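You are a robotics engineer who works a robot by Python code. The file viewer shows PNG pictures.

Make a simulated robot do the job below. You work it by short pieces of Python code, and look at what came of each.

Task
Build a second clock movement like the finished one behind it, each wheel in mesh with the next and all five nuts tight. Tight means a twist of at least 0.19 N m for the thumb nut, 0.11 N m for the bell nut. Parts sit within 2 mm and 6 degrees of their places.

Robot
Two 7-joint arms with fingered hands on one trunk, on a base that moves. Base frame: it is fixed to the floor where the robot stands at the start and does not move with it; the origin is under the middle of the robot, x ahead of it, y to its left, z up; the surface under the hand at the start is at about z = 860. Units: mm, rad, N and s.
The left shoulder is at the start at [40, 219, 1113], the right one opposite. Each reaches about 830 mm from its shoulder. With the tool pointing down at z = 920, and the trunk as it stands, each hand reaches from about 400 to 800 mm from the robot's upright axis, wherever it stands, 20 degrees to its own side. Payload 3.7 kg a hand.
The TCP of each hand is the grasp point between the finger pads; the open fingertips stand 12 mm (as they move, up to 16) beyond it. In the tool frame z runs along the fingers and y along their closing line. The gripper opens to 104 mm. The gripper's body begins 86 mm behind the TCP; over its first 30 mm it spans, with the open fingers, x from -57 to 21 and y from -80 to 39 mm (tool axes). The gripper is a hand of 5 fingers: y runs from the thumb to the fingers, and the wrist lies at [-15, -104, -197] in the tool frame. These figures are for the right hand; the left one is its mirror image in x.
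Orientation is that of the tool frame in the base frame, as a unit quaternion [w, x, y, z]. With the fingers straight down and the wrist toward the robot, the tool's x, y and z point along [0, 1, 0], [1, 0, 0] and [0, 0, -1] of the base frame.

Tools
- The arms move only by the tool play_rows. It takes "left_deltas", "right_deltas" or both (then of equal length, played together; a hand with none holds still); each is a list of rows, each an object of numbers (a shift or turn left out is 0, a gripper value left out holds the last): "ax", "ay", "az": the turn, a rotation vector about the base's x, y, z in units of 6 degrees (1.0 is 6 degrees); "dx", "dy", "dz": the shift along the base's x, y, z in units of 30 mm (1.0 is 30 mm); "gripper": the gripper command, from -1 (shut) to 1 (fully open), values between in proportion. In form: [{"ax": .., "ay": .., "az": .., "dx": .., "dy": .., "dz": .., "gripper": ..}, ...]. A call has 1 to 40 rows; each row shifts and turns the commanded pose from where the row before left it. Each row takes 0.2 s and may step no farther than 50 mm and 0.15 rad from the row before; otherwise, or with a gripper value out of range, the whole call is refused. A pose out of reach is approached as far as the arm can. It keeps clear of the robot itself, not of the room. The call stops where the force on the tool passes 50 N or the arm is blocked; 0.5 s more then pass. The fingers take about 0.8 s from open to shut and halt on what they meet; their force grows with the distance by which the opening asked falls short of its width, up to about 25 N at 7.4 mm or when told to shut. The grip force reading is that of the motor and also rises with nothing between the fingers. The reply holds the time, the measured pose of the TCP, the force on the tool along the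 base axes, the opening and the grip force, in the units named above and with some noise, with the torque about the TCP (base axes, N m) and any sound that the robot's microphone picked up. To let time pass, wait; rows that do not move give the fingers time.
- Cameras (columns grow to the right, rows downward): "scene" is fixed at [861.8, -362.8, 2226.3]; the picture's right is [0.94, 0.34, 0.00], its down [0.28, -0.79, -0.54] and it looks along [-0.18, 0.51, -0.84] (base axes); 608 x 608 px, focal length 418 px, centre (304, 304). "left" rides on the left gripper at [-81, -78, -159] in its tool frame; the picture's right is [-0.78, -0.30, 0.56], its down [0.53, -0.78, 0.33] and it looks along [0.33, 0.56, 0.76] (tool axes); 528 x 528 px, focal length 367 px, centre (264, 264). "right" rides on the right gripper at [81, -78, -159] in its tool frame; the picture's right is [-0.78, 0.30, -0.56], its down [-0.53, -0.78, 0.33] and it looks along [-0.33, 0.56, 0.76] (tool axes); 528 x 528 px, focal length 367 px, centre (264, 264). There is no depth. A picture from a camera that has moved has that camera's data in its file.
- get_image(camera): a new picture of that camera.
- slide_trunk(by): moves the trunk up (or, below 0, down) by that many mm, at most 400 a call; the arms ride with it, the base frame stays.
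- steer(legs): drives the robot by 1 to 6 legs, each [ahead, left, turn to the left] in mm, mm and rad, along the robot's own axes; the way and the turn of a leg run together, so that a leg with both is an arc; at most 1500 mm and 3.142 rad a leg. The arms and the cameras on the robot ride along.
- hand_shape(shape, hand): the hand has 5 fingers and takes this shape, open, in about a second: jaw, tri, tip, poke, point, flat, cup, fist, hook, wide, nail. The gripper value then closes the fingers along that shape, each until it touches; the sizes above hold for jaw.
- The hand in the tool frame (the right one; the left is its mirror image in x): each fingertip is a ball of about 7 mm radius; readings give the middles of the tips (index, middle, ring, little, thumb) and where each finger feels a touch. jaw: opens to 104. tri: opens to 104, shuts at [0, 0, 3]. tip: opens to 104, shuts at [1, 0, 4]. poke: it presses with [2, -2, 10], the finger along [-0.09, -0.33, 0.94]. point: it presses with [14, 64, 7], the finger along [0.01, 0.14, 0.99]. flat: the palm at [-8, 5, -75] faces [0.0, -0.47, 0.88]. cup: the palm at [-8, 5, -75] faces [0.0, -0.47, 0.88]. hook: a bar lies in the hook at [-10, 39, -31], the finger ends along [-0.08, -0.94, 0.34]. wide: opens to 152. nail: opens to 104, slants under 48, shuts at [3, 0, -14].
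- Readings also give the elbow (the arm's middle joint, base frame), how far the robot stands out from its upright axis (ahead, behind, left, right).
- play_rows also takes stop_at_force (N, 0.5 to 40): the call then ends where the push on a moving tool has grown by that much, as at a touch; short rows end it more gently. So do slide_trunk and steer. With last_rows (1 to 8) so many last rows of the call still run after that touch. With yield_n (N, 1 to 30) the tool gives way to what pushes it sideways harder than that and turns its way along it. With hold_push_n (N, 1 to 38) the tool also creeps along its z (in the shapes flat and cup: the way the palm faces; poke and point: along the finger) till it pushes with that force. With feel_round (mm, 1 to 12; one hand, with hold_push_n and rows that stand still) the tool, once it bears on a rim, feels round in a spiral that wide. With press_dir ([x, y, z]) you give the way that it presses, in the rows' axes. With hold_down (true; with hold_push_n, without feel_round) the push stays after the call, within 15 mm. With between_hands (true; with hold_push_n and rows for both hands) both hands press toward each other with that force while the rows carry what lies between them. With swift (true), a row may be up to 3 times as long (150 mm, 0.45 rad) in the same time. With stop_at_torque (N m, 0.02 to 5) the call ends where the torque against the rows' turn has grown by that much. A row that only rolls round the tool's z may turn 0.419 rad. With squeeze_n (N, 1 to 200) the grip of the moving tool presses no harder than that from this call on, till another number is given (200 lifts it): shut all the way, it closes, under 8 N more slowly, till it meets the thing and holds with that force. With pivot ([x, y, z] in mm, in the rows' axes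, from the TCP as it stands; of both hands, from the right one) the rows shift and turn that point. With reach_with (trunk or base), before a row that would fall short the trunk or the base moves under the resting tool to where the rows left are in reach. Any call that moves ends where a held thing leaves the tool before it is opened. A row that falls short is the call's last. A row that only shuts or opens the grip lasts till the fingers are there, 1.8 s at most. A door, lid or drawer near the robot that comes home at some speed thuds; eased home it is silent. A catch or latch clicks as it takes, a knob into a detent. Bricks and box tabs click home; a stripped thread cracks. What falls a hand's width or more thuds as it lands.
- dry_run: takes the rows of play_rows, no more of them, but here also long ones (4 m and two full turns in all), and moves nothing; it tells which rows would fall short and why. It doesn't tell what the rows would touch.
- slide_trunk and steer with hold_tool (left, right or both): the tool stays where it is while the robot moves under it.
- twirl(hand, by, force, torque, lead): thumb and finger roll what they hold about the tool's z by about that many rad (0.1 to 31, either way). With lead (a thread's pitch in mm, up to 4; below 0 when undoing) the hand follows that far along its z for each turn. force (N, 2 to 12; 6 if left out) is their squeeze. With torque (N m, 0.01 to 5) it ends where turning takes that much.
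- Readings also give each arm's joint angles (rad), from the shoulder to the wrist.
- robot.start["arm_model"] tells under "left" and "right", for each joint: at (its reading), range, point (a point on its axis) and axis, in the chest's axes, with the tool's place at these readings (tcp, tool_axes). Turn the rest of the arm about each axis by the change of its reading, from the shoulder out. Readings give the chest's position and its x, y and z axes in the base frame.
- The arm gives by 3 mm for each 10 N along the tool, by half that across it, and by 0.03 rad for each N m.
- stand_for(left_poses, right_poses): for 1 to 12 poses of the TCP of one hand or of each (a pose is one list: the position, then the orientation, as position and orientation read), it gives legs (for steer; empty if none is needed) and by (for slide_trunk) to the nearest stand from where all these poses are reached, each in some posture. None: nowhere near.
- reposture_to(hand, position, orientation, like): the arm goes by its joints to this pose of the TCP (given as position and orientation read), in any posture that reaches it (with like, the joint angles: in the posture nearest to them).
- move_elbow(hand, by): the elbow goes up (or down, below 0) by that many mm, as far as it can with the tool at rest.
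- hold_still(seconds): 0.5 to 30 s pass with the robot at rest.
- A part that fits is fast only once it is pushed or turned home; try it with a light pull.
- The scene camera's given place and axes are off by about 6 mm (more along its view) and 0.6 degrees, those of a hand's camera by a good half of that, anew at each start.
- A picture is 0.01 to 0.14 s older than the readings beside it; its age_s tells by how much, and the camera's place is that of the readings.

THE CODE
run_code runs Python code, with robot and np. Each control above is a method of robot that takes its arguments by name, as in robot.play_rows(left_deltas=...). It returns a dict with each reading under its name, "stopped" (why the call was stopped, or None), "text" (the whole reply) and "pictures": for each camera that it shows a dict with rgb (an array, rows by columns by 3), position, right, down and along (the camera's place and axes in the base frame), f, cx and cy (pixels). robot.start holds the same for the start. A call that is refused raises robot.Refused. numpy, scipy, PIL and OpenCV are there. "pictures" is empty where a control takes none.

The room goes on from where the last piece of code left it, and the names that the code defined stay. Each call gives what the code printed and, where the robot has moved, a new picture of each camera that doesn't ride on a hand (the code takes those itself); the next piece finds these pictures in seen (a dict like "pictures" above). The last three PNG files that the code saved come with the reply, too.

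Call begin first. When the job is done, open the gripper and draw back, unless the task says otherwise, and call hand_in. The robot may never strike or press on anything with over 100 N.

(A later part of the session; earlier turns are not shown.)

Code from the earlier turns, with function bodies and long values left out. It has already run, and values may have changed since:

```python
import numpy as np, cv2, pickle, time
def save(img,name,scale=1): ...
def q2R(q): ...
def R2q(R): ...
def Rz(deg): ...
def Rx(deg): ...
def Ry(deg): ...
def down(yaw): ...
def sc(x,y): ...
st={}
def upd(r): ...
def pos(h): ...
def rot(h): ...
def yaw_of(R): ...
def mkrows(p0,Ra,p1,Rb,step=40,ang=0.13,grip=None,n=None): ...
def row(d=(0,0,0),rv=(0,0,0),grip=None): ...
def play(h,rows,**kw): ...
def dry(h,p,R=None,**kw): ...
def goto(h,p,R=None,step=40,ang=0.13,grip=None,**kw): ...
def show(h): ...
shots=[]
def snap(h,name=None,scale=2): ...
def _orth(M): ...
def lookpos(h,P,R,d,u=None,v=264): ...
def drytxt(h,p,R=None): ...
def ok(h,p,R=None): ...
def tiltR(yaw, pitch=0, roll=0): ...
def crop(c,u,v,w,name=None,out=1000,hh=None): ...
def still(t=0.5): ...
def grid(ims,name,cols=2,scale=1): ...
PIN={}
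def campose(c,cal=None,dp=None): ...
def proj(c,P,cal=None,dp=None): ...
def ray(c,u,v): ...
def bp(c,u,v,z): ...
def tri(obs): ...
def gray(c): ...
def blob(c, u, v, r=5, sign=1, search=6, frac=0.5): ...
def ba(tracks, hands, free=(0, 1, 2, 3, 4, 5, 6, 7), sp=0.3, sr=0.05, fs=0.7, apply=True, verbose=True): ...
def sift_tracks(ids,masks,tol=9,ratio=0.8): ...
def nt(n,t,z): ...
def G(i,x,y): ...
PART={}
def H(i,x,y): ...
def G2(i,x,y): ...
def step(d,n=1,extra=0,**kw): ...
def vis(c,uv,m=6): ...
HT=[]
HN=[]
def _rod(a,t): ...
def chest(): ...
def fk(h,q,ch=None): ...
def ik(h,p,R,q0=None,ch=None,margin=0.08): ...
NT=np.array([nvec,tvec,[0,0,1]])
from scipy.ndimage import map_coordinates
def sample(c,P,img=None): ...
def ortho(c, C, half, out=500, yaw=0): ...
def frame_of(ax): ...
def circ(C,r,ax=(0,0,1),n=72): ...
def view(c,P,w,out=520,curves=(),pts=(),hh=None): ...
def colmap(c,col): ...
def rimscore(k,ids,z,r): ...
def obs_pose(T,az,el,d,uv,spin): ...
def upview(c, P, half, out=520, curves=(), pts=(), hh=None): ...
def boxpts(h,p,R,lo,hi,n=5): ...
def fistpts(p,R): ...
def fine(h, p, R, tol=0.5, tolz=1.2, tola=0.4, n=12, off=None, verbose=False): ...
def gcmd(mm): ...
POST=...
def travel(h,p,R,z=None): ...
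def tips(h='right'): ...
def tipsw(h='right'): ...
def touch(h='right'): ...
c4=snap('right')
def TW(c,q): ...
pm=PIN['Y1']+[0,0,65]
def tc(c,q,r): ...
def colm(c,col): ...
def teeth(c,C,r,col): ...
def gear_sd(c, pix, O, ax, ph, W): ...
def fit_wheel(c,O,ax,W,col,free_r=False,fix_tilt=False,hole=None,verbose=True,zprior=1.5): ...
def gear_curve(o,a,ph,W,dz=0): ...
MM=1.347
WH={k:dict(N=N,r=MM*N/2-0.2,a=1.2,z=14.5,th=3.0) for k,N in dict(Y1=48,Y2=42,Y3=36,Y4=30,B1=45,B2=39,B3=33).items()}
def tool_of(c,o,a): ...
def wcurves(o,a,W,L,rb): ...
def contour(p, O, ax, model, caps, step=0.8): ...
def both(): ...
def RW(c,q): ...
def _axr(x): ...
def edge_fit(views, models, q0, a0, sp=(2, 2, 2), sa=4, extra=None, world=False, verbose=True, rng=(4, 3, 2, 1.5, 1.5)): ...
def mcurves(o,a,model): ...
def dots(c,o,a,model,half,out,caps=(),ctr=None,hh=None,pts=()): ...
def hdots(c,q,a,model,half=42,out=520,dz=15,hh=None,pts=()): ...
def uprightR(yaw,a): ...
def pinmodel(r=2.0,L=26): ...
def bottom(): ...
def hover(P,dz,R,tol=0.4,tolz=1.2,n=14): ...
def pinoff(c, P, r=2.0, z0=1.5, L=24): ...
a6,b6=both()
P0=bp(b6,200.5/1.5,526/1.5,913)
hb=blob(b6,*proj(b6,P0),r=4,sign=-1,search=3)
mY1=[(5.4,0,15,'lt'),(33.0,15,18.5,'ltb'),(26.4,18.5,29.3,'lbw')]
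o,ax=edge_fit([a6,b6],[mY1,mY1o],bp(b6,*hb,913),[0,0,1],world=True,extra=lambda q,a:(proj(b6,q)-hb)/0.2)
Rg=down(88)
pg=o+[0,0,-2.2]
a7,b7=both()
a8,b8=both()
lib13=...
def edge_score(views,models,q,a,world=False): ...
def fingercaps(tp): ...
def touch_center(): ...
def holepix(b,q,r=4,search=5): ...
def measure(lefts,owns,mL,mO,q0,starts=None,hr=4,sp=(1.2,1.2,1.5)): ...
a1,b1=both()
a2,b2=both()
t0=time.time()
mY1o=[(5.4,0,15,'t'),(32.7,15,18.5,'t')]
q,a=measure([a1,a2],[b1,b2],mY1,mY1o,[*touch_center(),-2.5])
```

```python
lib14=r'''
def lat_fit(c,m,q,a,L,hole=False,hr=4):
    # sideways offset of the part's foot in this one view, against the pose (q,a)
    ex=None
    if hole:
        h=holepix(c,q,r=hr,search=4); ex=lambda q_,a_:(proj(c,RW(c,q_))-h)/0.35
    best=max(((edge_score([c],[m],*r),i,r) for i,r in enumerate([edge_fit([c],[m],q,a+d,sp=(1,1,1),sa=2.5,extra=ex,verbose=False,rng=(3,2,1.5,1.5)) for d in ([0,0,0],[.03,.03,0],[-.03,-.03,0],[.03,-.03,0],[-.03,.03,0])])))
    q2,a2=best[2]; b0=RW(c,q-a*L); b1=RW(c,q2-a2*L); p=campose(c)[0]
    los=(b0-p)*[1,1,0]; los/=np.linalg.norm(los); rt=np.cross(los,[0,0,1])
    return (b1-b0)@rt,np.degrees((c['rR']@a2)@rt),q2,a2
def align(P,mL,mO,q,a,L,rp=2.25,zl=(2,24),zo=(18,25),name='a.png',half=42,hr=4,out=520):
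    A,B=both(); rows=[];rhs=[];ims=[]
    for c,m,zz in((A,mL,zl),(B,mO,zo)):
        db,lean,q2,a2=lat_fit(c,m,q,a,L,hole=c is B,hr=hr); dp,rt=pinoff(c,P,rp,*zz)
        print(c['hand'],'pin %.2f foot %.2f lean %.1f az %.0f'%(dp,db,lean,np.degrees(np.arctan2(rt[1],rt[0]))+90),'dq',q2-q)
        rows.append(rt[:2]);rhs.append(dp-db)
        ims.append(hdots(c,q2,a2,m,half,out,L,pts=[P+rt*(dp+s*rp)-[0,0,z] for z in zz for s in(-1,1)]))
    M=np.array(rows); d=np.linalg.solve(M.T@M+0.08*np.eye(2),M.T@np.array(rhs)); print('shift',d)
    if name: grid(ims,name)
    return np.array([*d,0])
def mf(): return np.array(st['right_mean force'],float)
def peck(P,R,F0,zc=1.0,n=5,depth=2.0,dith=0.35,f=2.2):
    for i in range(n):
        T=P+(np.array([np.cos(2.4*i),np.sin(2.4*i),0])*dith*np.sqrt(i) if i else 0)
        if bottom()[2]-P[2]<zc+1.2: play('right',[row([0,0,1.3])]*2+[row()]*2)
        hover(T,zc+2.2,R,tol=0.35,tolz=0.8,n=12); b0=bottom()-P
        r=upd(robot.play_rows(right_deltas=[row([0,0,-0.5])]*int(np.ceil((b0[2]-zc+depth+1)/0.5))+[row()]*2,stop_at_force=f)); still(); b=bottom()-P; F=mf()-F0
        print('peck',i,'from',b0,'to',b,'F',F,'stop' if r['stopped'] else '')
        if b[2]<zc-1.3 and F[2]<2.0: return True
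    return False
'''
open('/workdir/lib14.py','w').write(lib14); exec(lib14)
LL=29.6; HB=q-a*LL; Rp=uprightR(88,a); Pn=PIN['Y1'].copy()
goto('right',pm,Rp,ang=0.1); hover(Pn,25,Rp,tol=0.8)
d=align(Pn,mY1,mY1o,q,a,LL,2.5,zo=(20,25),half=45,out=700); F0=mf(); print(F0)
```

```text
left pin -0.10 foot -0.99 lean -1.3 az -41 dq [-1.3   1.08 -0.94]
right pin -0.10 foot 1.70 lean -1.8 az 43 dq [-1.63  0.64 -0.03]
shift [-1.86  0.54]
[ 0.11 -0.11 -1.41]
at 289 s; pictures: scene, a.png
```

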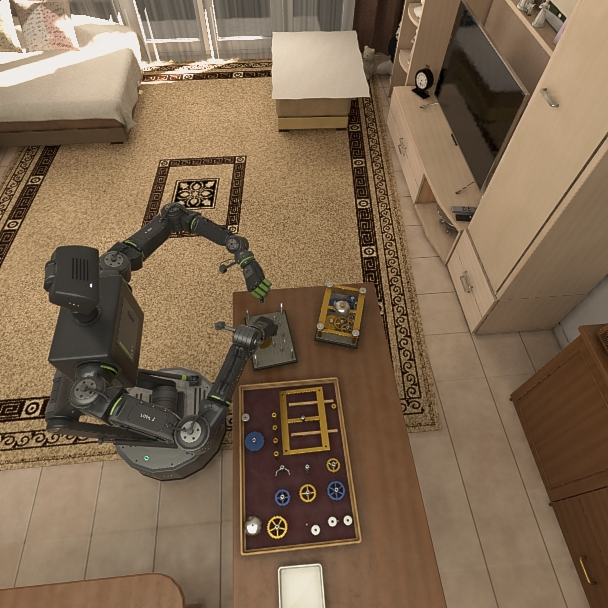

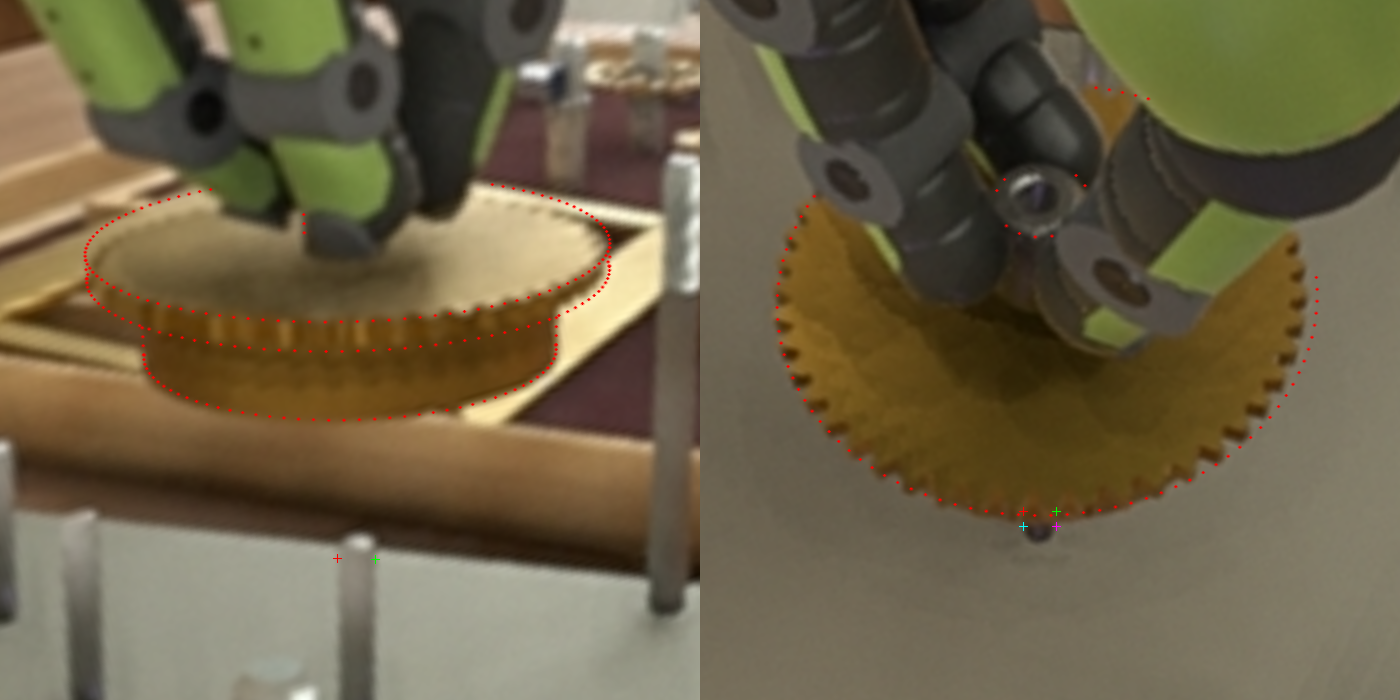

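```python
lib15=r'''
HANDPOLY=[(528,180),(340,180),(290,240),(245,295),(245,325),(262,336),(238,338),(236,362),(258,378),(283,392),(320,415),(528,528)]
def align(P,mL,mO,q,a,L,rp=2.25,zl=(2,24),zo=(18,25),name='a.png',half=42,hr=4,out=520,wheel=None,AB=None,wo=1.0):
    A,B=both() if AB is None else AB; rows=[];rhs=[];ims=[]
    for c,m,zz in((A,mL,zl),(B,mO,zo)):
        dp,rt=pinoff(c,P,rp,*zz) if zz else (0,pinoff(c,P,rp)[1]); pts=[P+rt*(dp+s*rp)-[0,0,z] for z in zz for s in(-1,1)] if zz else []
        if c is B and wheel:
            h=holepix(c,q,r=hr,search=4)
            o,ax,ph,w=fit_wheel(c,RW(c,q),c['rR']@a,WH[wheel],wheel[0],free_r=True,hole=h,zprior=0.4)
            db=(o-ax*L-RW(c,q-a*L))@rt; lean=np.degrees(ax@rt); q2,a2=c['rR'].T@(o-c['rp']),c['rR'].T@ax
            ims.append(upview(c,o-ax*L,half,out,[gear_curve(o,ax,ph,w),circ(o,5.4,ax)],pts))
        else:
            db,lean,q2,a2=lat_fit(c,m,q,a,L,hole=c is B,hr=hr); ims.append(hdots(c,q2,a2,m,half,out,L,pts=pts))
        print(c['hand'],'pin %.2f foot %.2f lean %.1f az %.0f'%(dp,db,lean,np.degrees(np.arctan2(rt[1],rt[0]))+90),'dq',q2-q,'a',np.degrees(a2[:2]))
        w_=1 if c is A else wo
        rows.append(rt[:2]*w_);rhs.append((dp-db)*w_)
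    M=np.array(rows); d=np.linalg.solve(M.T@M+0.08*np.eye(2),M.T@np.array(rhs)); print('shift',d)
    if name: grid(ims,name)
    return np.array([*d,0])
'''
open('/workdir/lib15.py','w').write(lib15); exec(lib15)
for w in WH.values(): w['z']=15.0; w['th']=3.3
d=align(Pn,mY1,mY1o,q,a,LL,2.5,zo=(23,26),half=45,out=600,wheel='Y1')
```

```text
left pin -0.00 foot -0.99 lean -1.2 az -41 dq [-1.14  1.13 -1.03] a [1.1 3.4]
fit rms 0.231 r 30.97 lo,hi 0.06 0.21
right pin -0.20 foot 0.73 lean -1.1 az 43 dq [-1.56  1.43  0.1 ] a [-0.25  2.44]
shift [-1.31 -0.06]
at 290 s; pictures: scene, a.png
```

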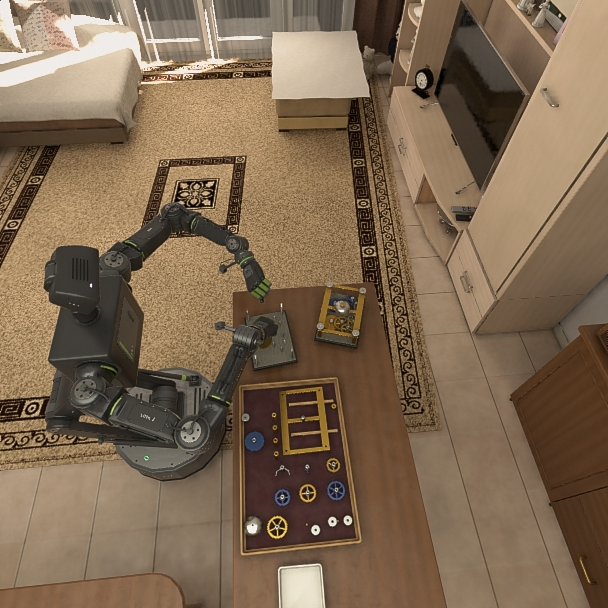

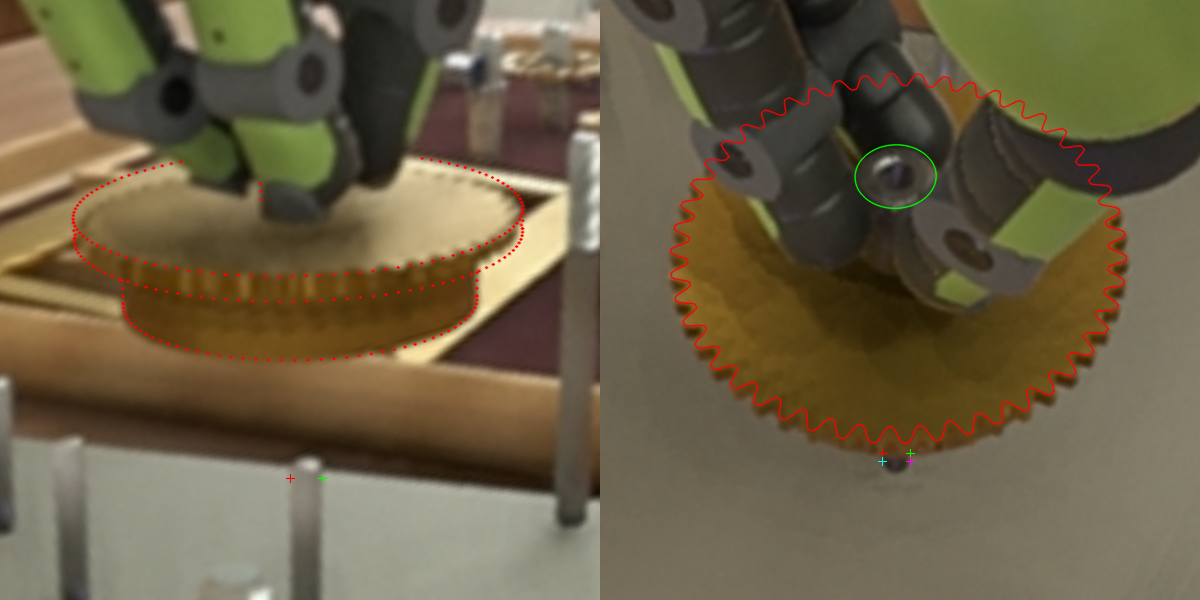

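```python
Pt=Pn+d
hover(Pt,8,Rp,tol=1)
okk=peck(Pt,Rp,F0,zc=1.0,n=4); print(okk,touch())
a3,b3=both()
grid([hdots(a3,q,a,mY1,45,520,25),hdots(b3,q,a,mY1o,45,520,25)],'a.png')
```

```text
peck 0 from [0.18 0.1  3.39] to [ 0.05 -0.3  -1.81] F [ 0.16  0.22 -0.24] 
True {'right_touch': [[4.4, 4.4, 4.1], [-5.2, 4.3, 5.4], None, None, [-1.0, -3.6, 2.9]]}
at 303 s; pictures: scene, a.png
```

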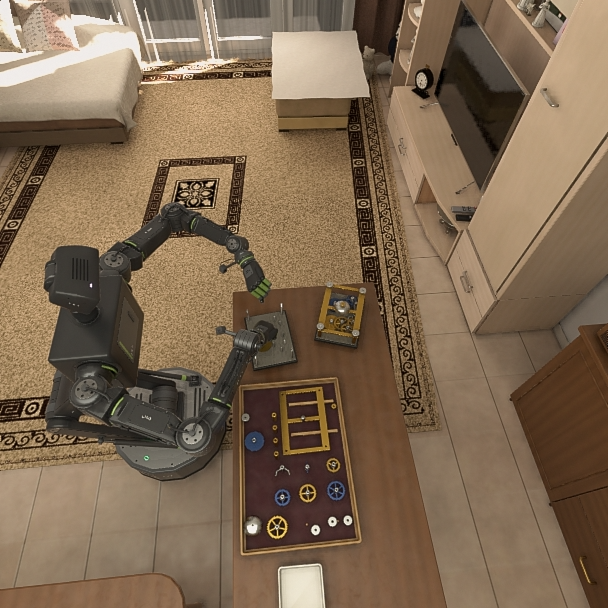

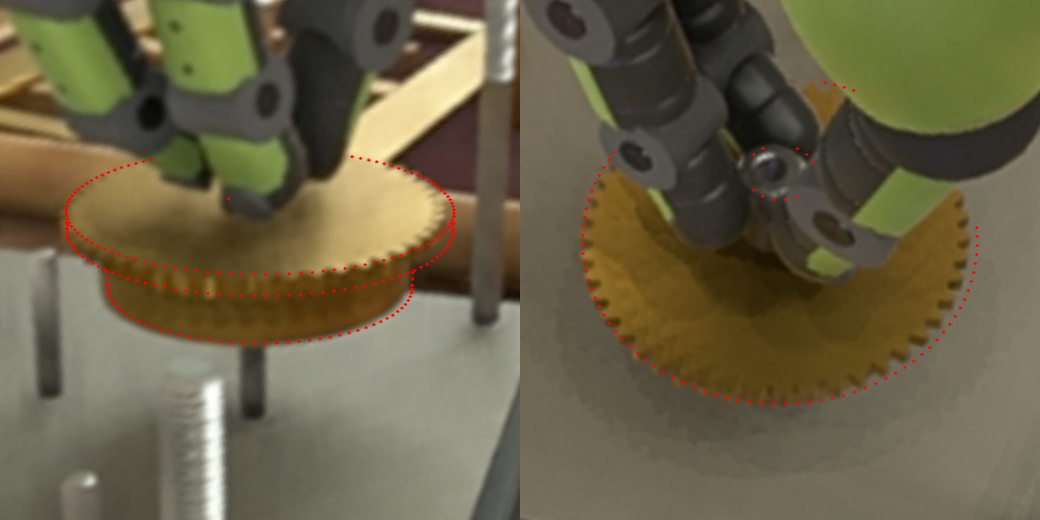

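```python
lib16=r'''
def slide(P,F0,zend,f=3.0,stp=1.0,chunk=5,verbose=True):
    for i in range(30):
        b=bottom()-P; left=b[2]-zend
        if left<0.3: break
        n=int(min(chunk,np.ceil(left/stp))); cor=-0.5*b[:2]/n
        r=upd(robot.play_rows(right_deltas=[row([cor[0],cor[1],-stp])]*n+[row()]*3,stop_at_force=f))
        if r['stopped']: still()
        F=mf()-F0
        if verbose: print('slide',bottom()-P,'F',F,'stop' if r['stopped'] else '')
        if r['stopped'] or F[2]>f: return False
    return True
'''
open('/workdir/lib16.py','w').write(lib16); exec(lib16)
print(slide(Pt,F0,-29))
a3,b3=both()
grid([hdots(a3,q,a,mY1,45,520,25),hdots(b3,q,a,mY1o,45,520,25)],'a.png')
```

```text
slide [-1.65  0.2  -7.21] F [0.49 0.57 0.06] 
slide [ -0.02   0.7  -11.31] F [-0.71  0.24  0.09] 
slide [  0.99  -0.74 -17.41] F [-1.17  0.69  0.29] 
slide [  0.09  -0.45 -24.41] F [-1.1  -1.12  0.44] 
slide [  0.45  -1.4  -27.11] F [-0.77  0.76  1.03] 
slide [  0.45  -0.9  -27.31] F [-0.72 -0.2   1.05] stop
False
at 314 s; pictures: scene, a.png
```

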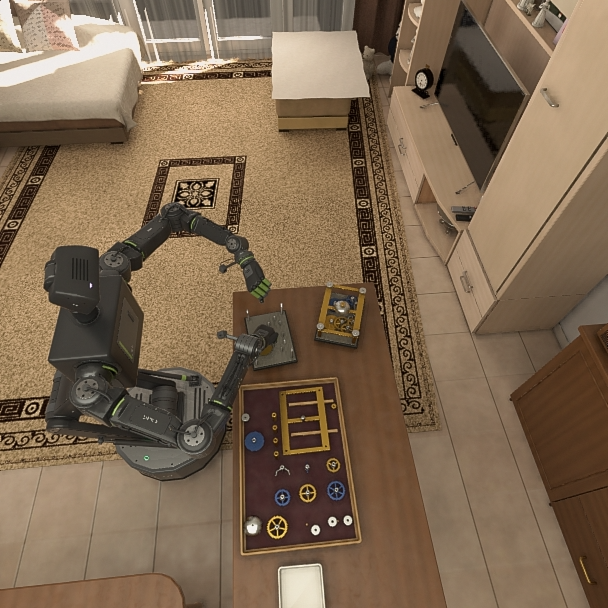

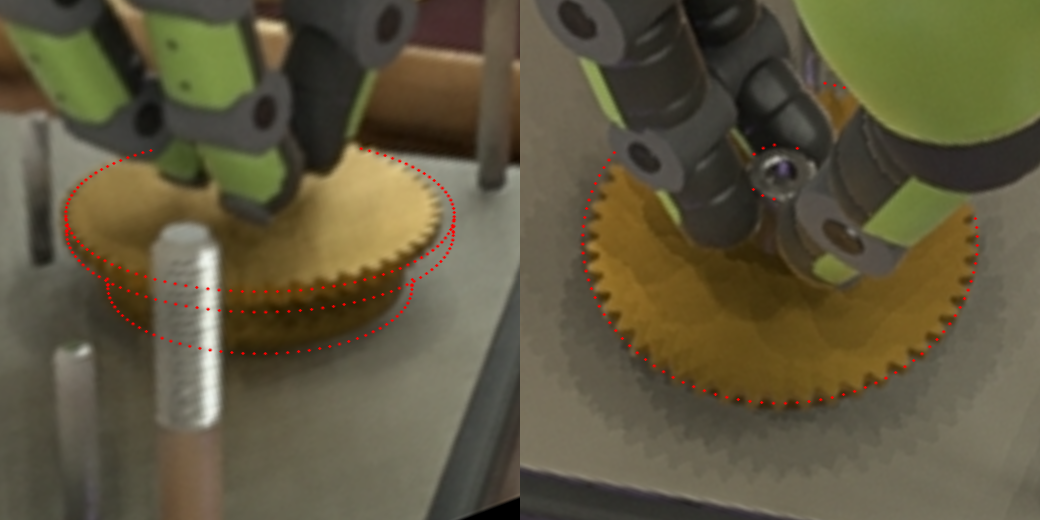

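```python
lib17=r'''
def release(g=-0.62,up=45):
    play('right',[row(grip=g),row()]); p=pos('right')
    play('right',[row([0,0,5])]*4,stop_at_force=4); play('right',[row([0,0,(up-20)/2])]*2)
def prepick(k,yaw,g=-0.55,hr=4,dz=30,via=None):
    Rg=down(yaw); P=PART[k]
    travel('right',P+[0,0,dz],Rg); play('right',[row(grip=g)]); fine('right',P+[0,0,dz],Rg,tol=1); still()
    c=snap('right'); uv=proj(c,P); b=blob(c,*uv,r=hr,sign=-1,search=5); Q=bp(c,*b,P[2]); print('seen at',Q,'diff',Q-P)
    return c,Q
def grab(P,yaw,sq=8,dz=-2.2,off=(0,0.8,0)):
    Rg=down(yaw); pg=P+[0,0,dz]-Rg@np.array(off)
    r=goto('right',pg+[0,0,1.5],Rg,step=6,stop_at_force=4)
    if r['stopped']: raise RuntimeError('met something')
    print('err',fine('right',pg,Rg,tol=0.5,tolz=0.8)); c=snap('right')
    play('right',[row(grip=-1),row(),row(),row()],squeeze_n=sq); print('gap',st['right_finger_gap'],'gf',st['right_finger_force'],st['right_touch'],touch_center(),mf())
    return c
def lift(h=30,f=6):
    r=play('right',[row([0,0,2])]*int(h/2),stop_at_force=f); still(); print('lifted',pos('right'),mf(),st['right_touch'],'gf',st['right_finger_force'])
    return r
'''
open('/workdir/lib17.py','w').write(lib17); exec(lib17)
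release(up=80); a3,b3=both()
o,ax=edge_fit([a3,b3],[mY1,[(5.4,0,15,'t'),(2.7,0,.1,'th')]],PIN['Y1']+[0,0,2.5],[0,0,1],world=True); print(o-PIN['Y1'])
PART['B1']=tri([G(12,251,460),(shots[20],352,507),(c4,174.5/2,567/2)])[0]; print(PART['B1']); PART['B1'][2]=894.2
c,Q=prepick('B1',35)
grid([dots(a3,o,ax,mY1,45,520),upview(c,Q,50,520,pts=[Q])],'a.png')
```

```text
top [517.35 232.03 911.63] lean deg [0.8  0.09]
[ 2.4  -1.98  1.51]
[612.34 -76.77 893.12]
goto off [-4.14 -0.53  1.7 ] 0.11751935360588478
seen at [612.04 -76.1  894.2 ] diff [-0.29  0.67  0.  ]
at 327 s; pictures: scene, a.png
```

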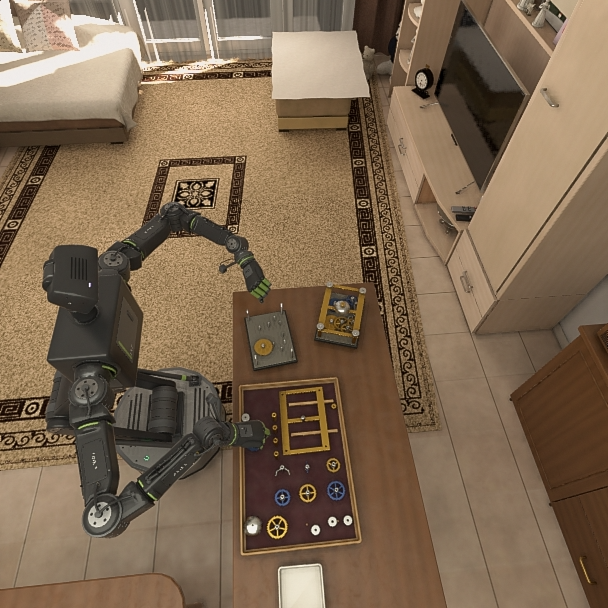

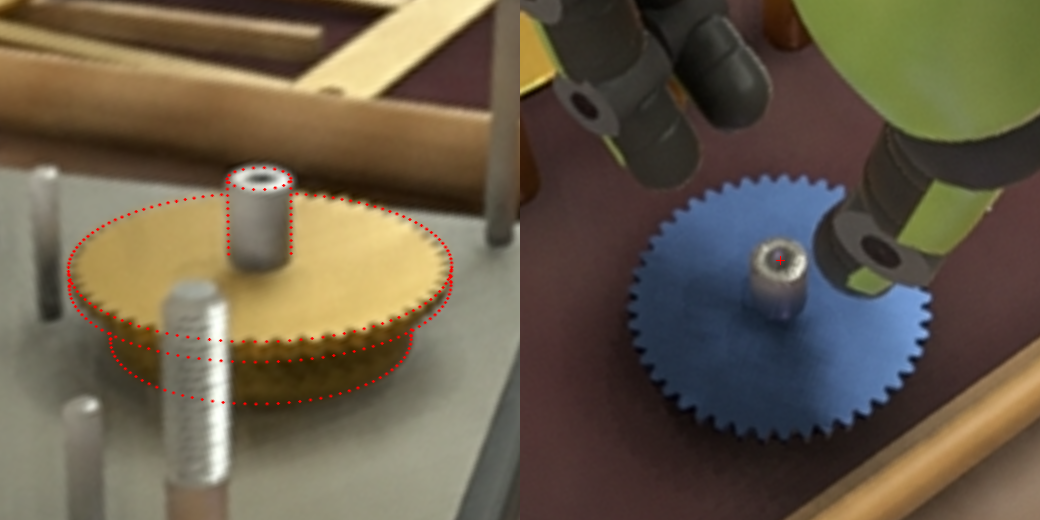

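```python
print('Y1 hole',bp(b3,*blob(b3,*proj(b3,PIN['Y1']+[0,0,2]),r=4,sign=-1,search=5),912)-PIN['Y1'])
for kk in ('B1','B2','B3','F'): print(kk,blob(b3,*proj(b3,PIN[kk]),r=3.3,search=4)-proj(b3,PIN[kk]))
lib18=r'''
def observe(P,az=-42,el=20,d=285,uv=(400,180),spin=75,dz=12):
    p,R,C=obs_pose(P+[0,0,dz],az,el,d,uv,spin); fp=fistpts(p,R)
    dp=min(np.linalg.norm(fp-q,axis=1).min() for q in POST.values()); da=np.linalg.norm((fp-P)[:,:2],axis=1).min()
    tx=drytxt('left',p,R); print('observer',(NT@p).round(),'minz %.0f posts %.0f axis %.0f'%(fp[:,2].min(),dp,da),tx[:120])
    if not tx.startswith('every') or dp<30 or fp[:,2].min()<955: raise RuntimeError('no view')
    goto('left',p,R,step=25,ang=0.08)
'''
open('/workdir/lib18.py','w').write(lib18); exec(lib18)
observe(PIN['B1'],az=-45)
Q[2]=894.0
grab(Q,35); lift(30)
```

```text
Y1 hole [-1.47 -0.04  1.88]
B1 [-2.15 -1.22]
B2 [-1.98 -1.26]
B3 [-2.02 -1.53]
F [-1.45 -1.16]
observer [606. 194. 999.] minz 968 posts 86 axis 87 every row is in reach
err [ 0.49  1.34 -0.2 ]
gap 2.3 gf 8.6 [[4.0, 4.5, 4.6], [-7.2, 6.0, 6.6], None, None, [1.7, -10.1, 7.3]] [-2.56 -1.95] [-0.02 -0.18  4.54]
lifted [611.1 -76.9 921.2] [ 0.29 -0.28 -1.38] [[4.7, 4.2, 4.0], [-4.9, 4.9, 3.7], None, None, [-0.2, -3.7, 4.3]] gf 8.2
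at 349 s; pictures: scene
```

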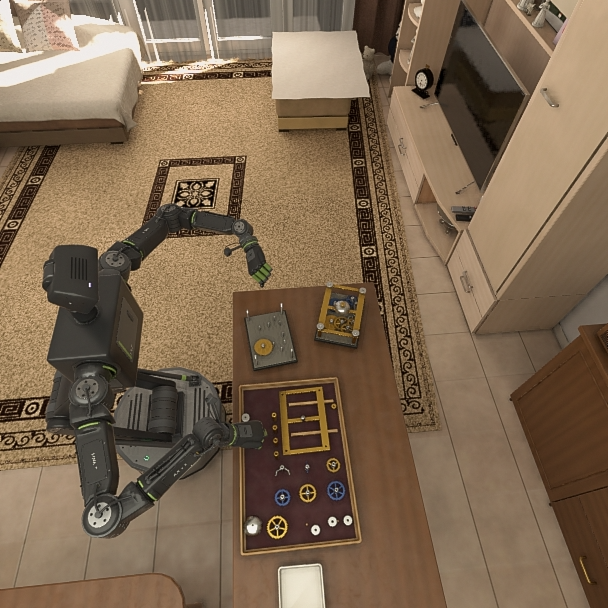

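```python
lift(50)
mB1=[(5.4,0,15,'lt'),(31.0,15,18.5,'ltb'),(24.6,18.5,29.3,'lbw')]; mO=[(5.4,0,15,'t')]
Pn=PIN['B1'].copy(); pm=Pn+[0,0,60]
travel('right',pm,down(20)); a2,b2=both(); goto('right',pm,down(88),ang=0.1); a1,b1=both(); print(st['right_joint angles'])
q,a=measure([a1,a2],[b1,b2],mB1,mO,[*touch_center(),-2.5]); print(touch_center())
grid([hdots(a2,q,a,mB1,out=440),hdots(a1,q,a,mB1,out=440),hdots(b1,q,a,mB1,out=440)],'a.png',3)
HB=q-a*LL; Rp=uprightR(88,a); hover(Pn,25,Rp,tol=0.8)
d=align(Pn,mB1,mO,q,a,LL,2.5,zo=(22,26),half=45,out=600,wheel='B1',name='b.png'); F0=mf(); print(F0)
```

```text
lifted [609.5 -76.8 968.5] [-0.12 -0.2  -1.53] [[5.6, 4.0, 4.2], [-5.1, 4.9, 5.6], None, None, [0.1, -5.4, 4.4]] gf 7.7
[1.539, 0.29, -1.377, 1.546, 1.422, -1.121, 0.18]
score 1.226 top [-1.64  1.3  -2.08] lean [-2.17  0.02]
score 1.226 top [-1.64  1.3  -2.08] lean [-2.16  0.02]
[-0.85  0.54]
left pin -0.50 foot -1.17 lean 0.4 az -46 dq [-1.65 -0.16  0.25] a [-1.21  0.59]
fit rms 0.241 r 28.92 lo,hi -0.06 0.15
right pin -1.00 foot -1.14 lean -1.4 az 40 dq [0.66 1.73 0.04] a [-1.23  0.7 ]
shift [-0.38 -0.49]
[-0.01  0.12 -1.2 ]
at 370 s; pictures: scene, a.png, b.png
```

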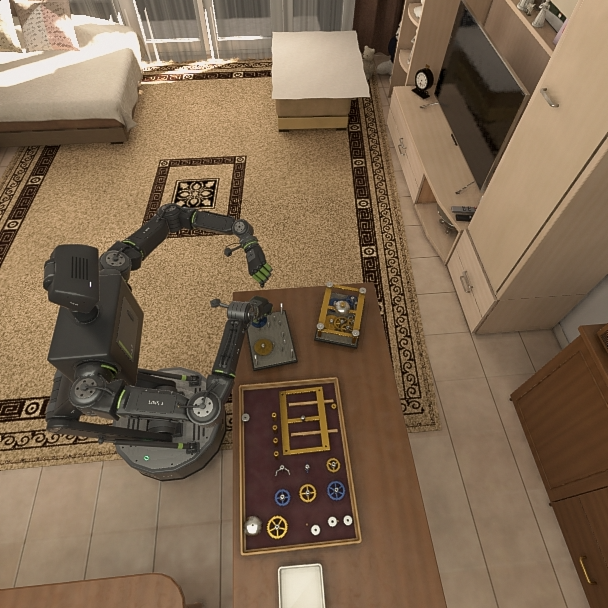

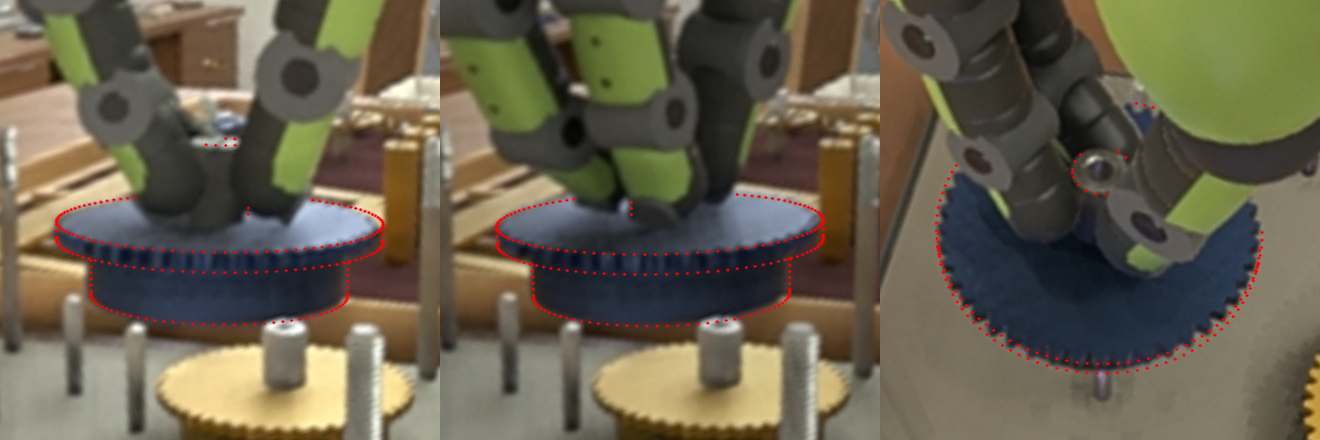

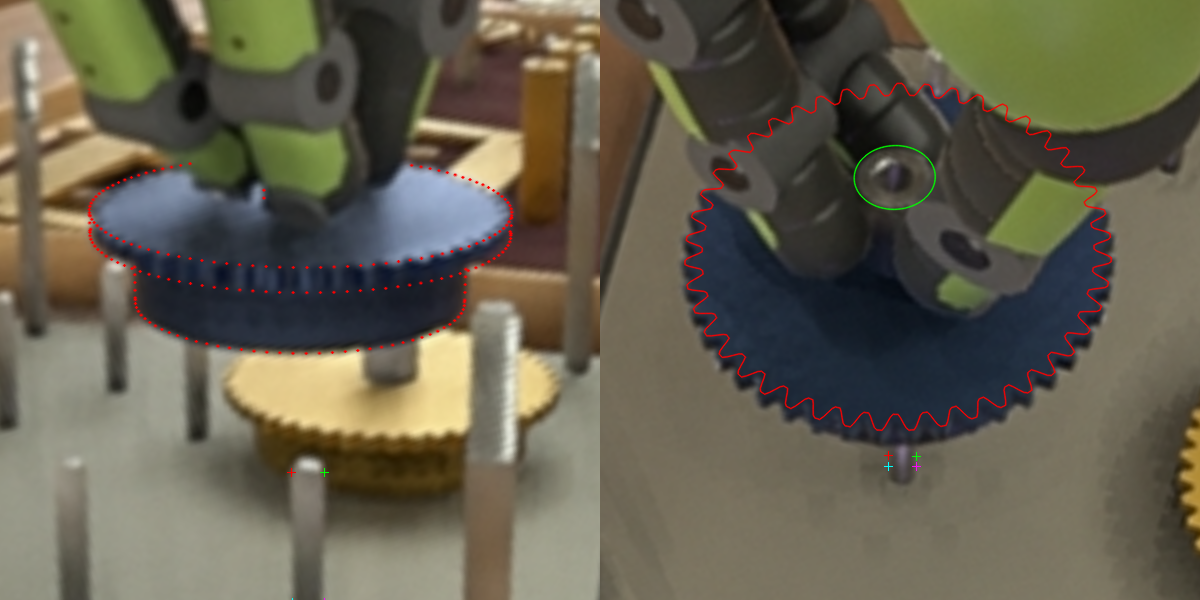

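```python
Pt=Pn+[-0.25,-0.7,0]
hover(Pt,8,Rp,tol=1)
okk=peck(Pt,Rp,F0,zc=1.0,n=4); print(okk)
if okk: slide(Pt,F0,-29)
a3,b3=both()
grid([hdots(a3,q,a,mB1,45,520,25),hdots(b3,q,a,mO,45,520,25)],'a.png')
```

```text
peck 0 from [ 0.1  -0.08  3.56] to [-0.5   1.12 -0.64] F [ 0.34 -0.39  0.79] stop
True
slide [ 0.2   0.62 -6.44] F [-0.03  0.   -0.29] 
slide [  0.3   -1.18 -11.34] F [ 0.74  1.06 -0.02] 
slide [ -0.2   -0.38 -15.94] F [-0.56 -0.14 -0.12] 
slide [  1.3    0.02 -21.04] F [-1.1  -0.1   0.34] 
slide [  0.65  -0.69 -25.44] F [ 0.97  0.13 -0.18] 
slide [  0.7   -0.68 -27.14] F [ 1.96 -0.68 -0.52] stop
at 397 s; pictures: scene, a.png
```

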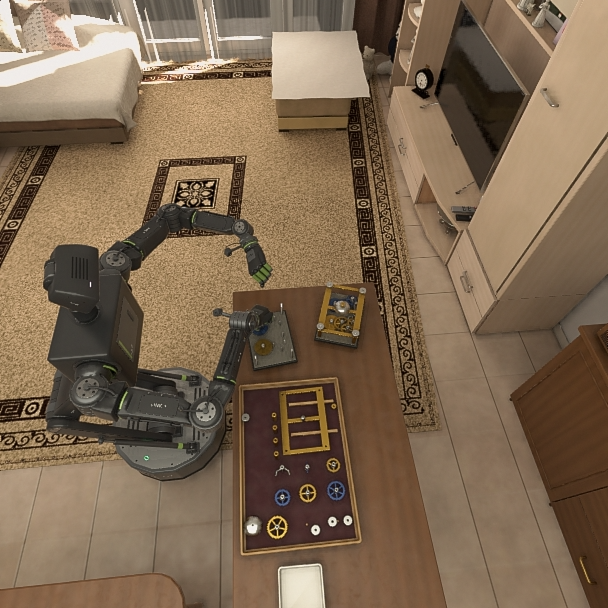

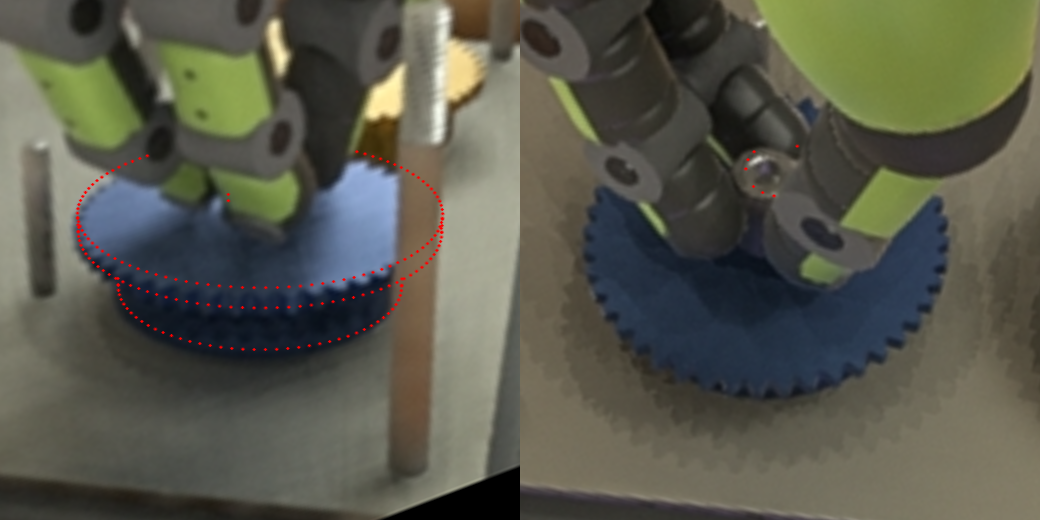

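```python
release(up=80)
c,Q=prepick('Y2',10)
observe(PIN['Y2'],az=-42,d=295)
save(upview(c,Q,50,520,pts=[Q]),'a.png')
```

```text
goto off [ 3.23 -3.66  2.7 ] 0.2385882896520167
seen at [ 768.24 -276.45  900.58] diff [-1.83  0.69  0.  ]
observer [ 644.  133. 1003.] minz 971 posts 42 axis 95 every row is in reach
goto off [-1.78 -2.2   3.07] 0.27065872173832495
at 411 s; pictures: scene, a.png
```

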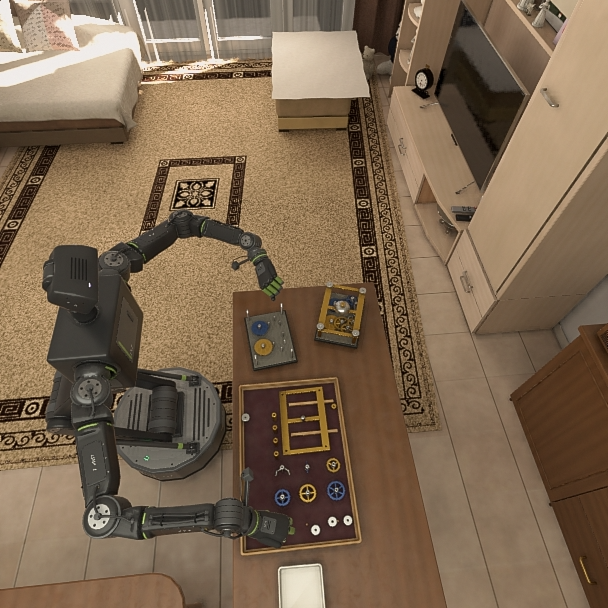

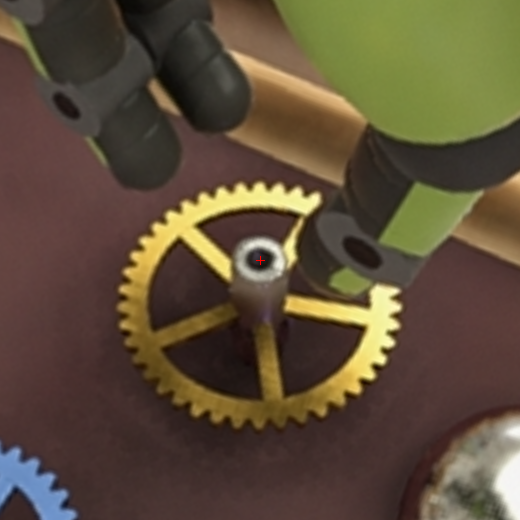

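```python
lib19=r'''
def second(k,c,Q,yaw,hr=4,dy=45,dz=45):
    h1=proj(c,Q); R=down(yaw+dy); p=Q+[0,0,dz]
    if not ok('right',p,R): R=down(yaw-dy)
    goto('right',p,R,ang=0.1); still(); c2=snap('right'); h2=blob(c2,*proj(c2,Q),r=hr*0.9,sign=-1,search=5)
    P,res=tri([(c,*h1),(c2,*h2)]); print('two views',P,res)
    goto('right',P+[0,0,25],down(yaw),ang=0.1)
    return P,c2
'''
open('/workdir/lib19.py','w').write(lib19); exec(lib19)
P2,c2=second('Y2',c,Q,10)
print(tri([(c,*proj(c,Q)),(c2,*proj(c2,P2))]+[(shots[i],u,v) for i,u,v in HT[HN.index('Y2')]]))
```

```text
goto off [-2.74  1.55 -2.68] 0.4803656429524411
two views [ 767.4  -275.83  902.31] [[0.0, -0.0], [-0.0, 0.0]]
(array([ 768.67, -276.1 ,  902.  ]), [[1.1, -1.4], [1.6, 0.3], [-0.6, 0.6], [-1.0, 0.4], [-0.2, 1.3]])
at 416 s; pictures: scene
```

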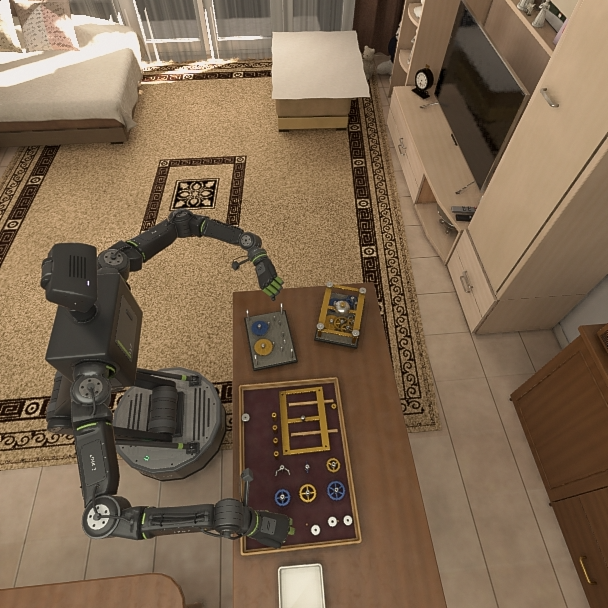

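```python
cg=grab(np.array([767.9,-276.1,901.6]),10,dz=-1.0); lift(30); cl=snap('right'); lift(50)
Pn=PIN['Y2'].copy(); pm=Pn+[0,0,72]
travel('right',pm,down(10),z=1010); a2,b2=both(); goto('right',pm,down(88),ang=0.1); a1,b1=both()
print(touch_center())
grid([upview(cl,cl['tp']-[0,0,15],42,520),upview(a2,a2['rp']-[0,0,15],36,520),upview(a1,a1['rp']-[0,0,15],36,520)],'a.png',3)
```

```text
err [-0.39  0.16  0.3 ]
gap 3.0 gf 6.4 [[3.7, 4.1, 3.1], [-4.1, 6.1, 7.0], None, None, [0.7, -3.9, 2.7]] [-1.16  1.36] [ 0.47 -0.36  0.16]
lifted [ 766.1 -276.4  928.1] [ 0.    0.01 -0.46] [[3.8, 4.1, 3.3], [-5.2, 4.6, 3.2], None, None, [-0.6, -4.2, 3.4]] gf 5.6
lifted [ 766.6 -274.4  980. ] [-0.43  0.11 -0.27] [[3.9, 4.7, 4.1], [-5.1, 5.0, 4.5], None, None, [-0.7, -3.6, 2.1]] gf 6.0
[-1.01  1.55]
at 442 s; pictures: scene, a.png
```

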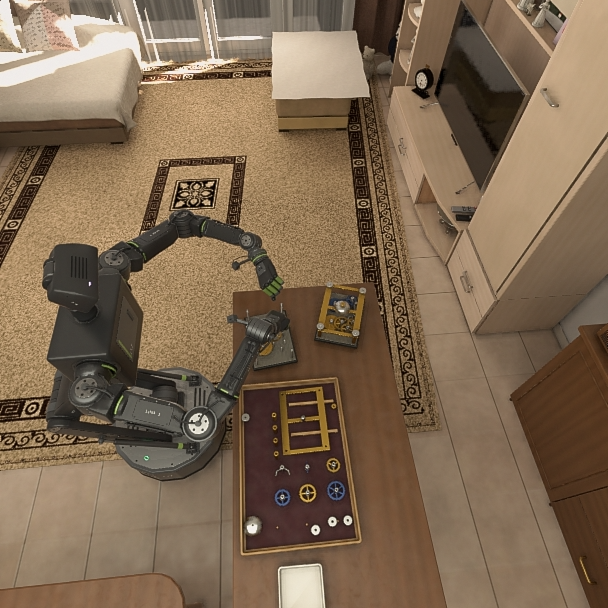

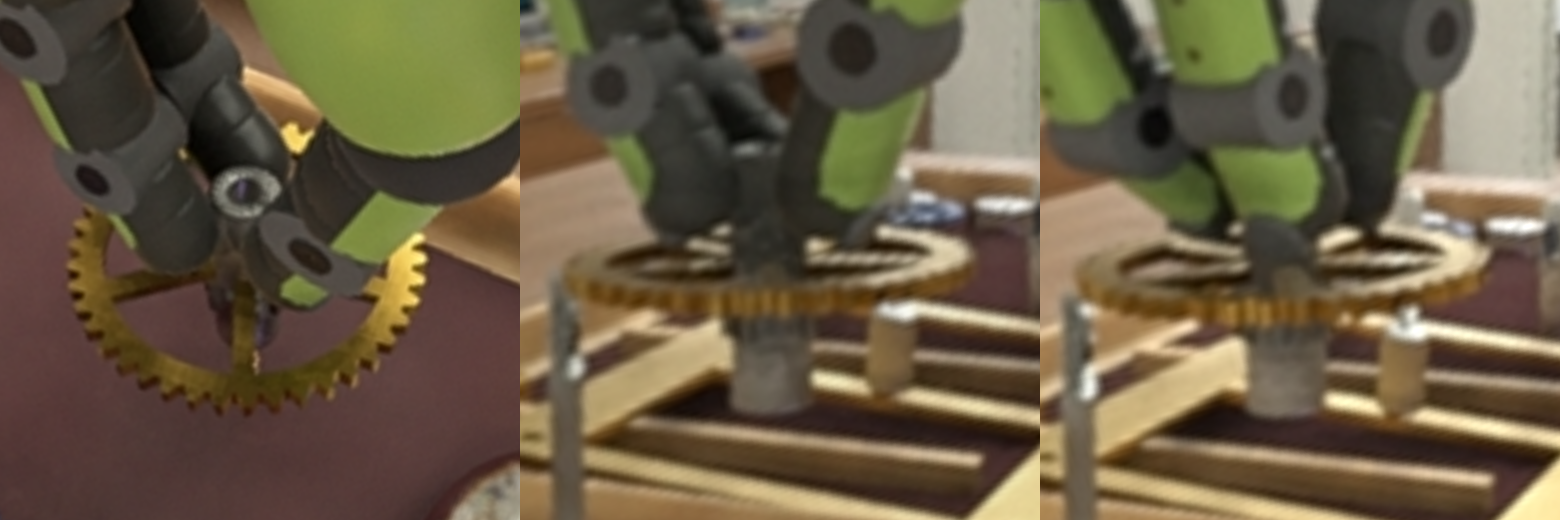

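```python
def wmodel(k,L): return [(5.4,0,15,'lt'),(MM*WH[k]['N']/2+0.5,15,18.3,'ltb'),(5.4,26,L,'lbw')]
LL=36.3; mW=wmodel('Y2',LL)
q,a=measure([a1,a2],[b1,b2],mW,mO,[*touch_center(),-1.5])
grid([hdots(a2,q,a,mW,36,out=440,dz=20),hdots(a1,q,a,mW,36,out=440,dz=20),hdots(b1,q,a,mW,36,out=440)],'a.png',3)
HB=q-a*LL; Rp=uprightR(88,a); hover(Pn,10,Rp,tol=0.8)
d=align(Pn,mW,mO,q,a,LL,2.25,zl=(2,12),zo=(16,25),half=36,out=600,wheel='Y2',name='b.png'); F0=mf(); print(F0)
```

```text
score 1.092 top [-0.29  2.69 -0.57] lean [-0.34  1.08]
score 1.092 top [-0.3   2.7  -0.57] lean [-0.34  1.09]
left pin -0.30 foot 1.37 lean -3.0 az -43 dq [-0.78  0.28 -1.01] a [-2.16  3.84]
fit rms 0.203 r 27.39 lo,hi 0.06 0.21
right pin -0.90 foot 1.01 lean -1.3 az 44 dq [-0.97  0.91  0.09] a [-1.76  4.68]
shift [-0.18  2.29]
[ 0.19 -0.45 -0.54]
at 446 s; pictures: scene, a.png, b.png
```

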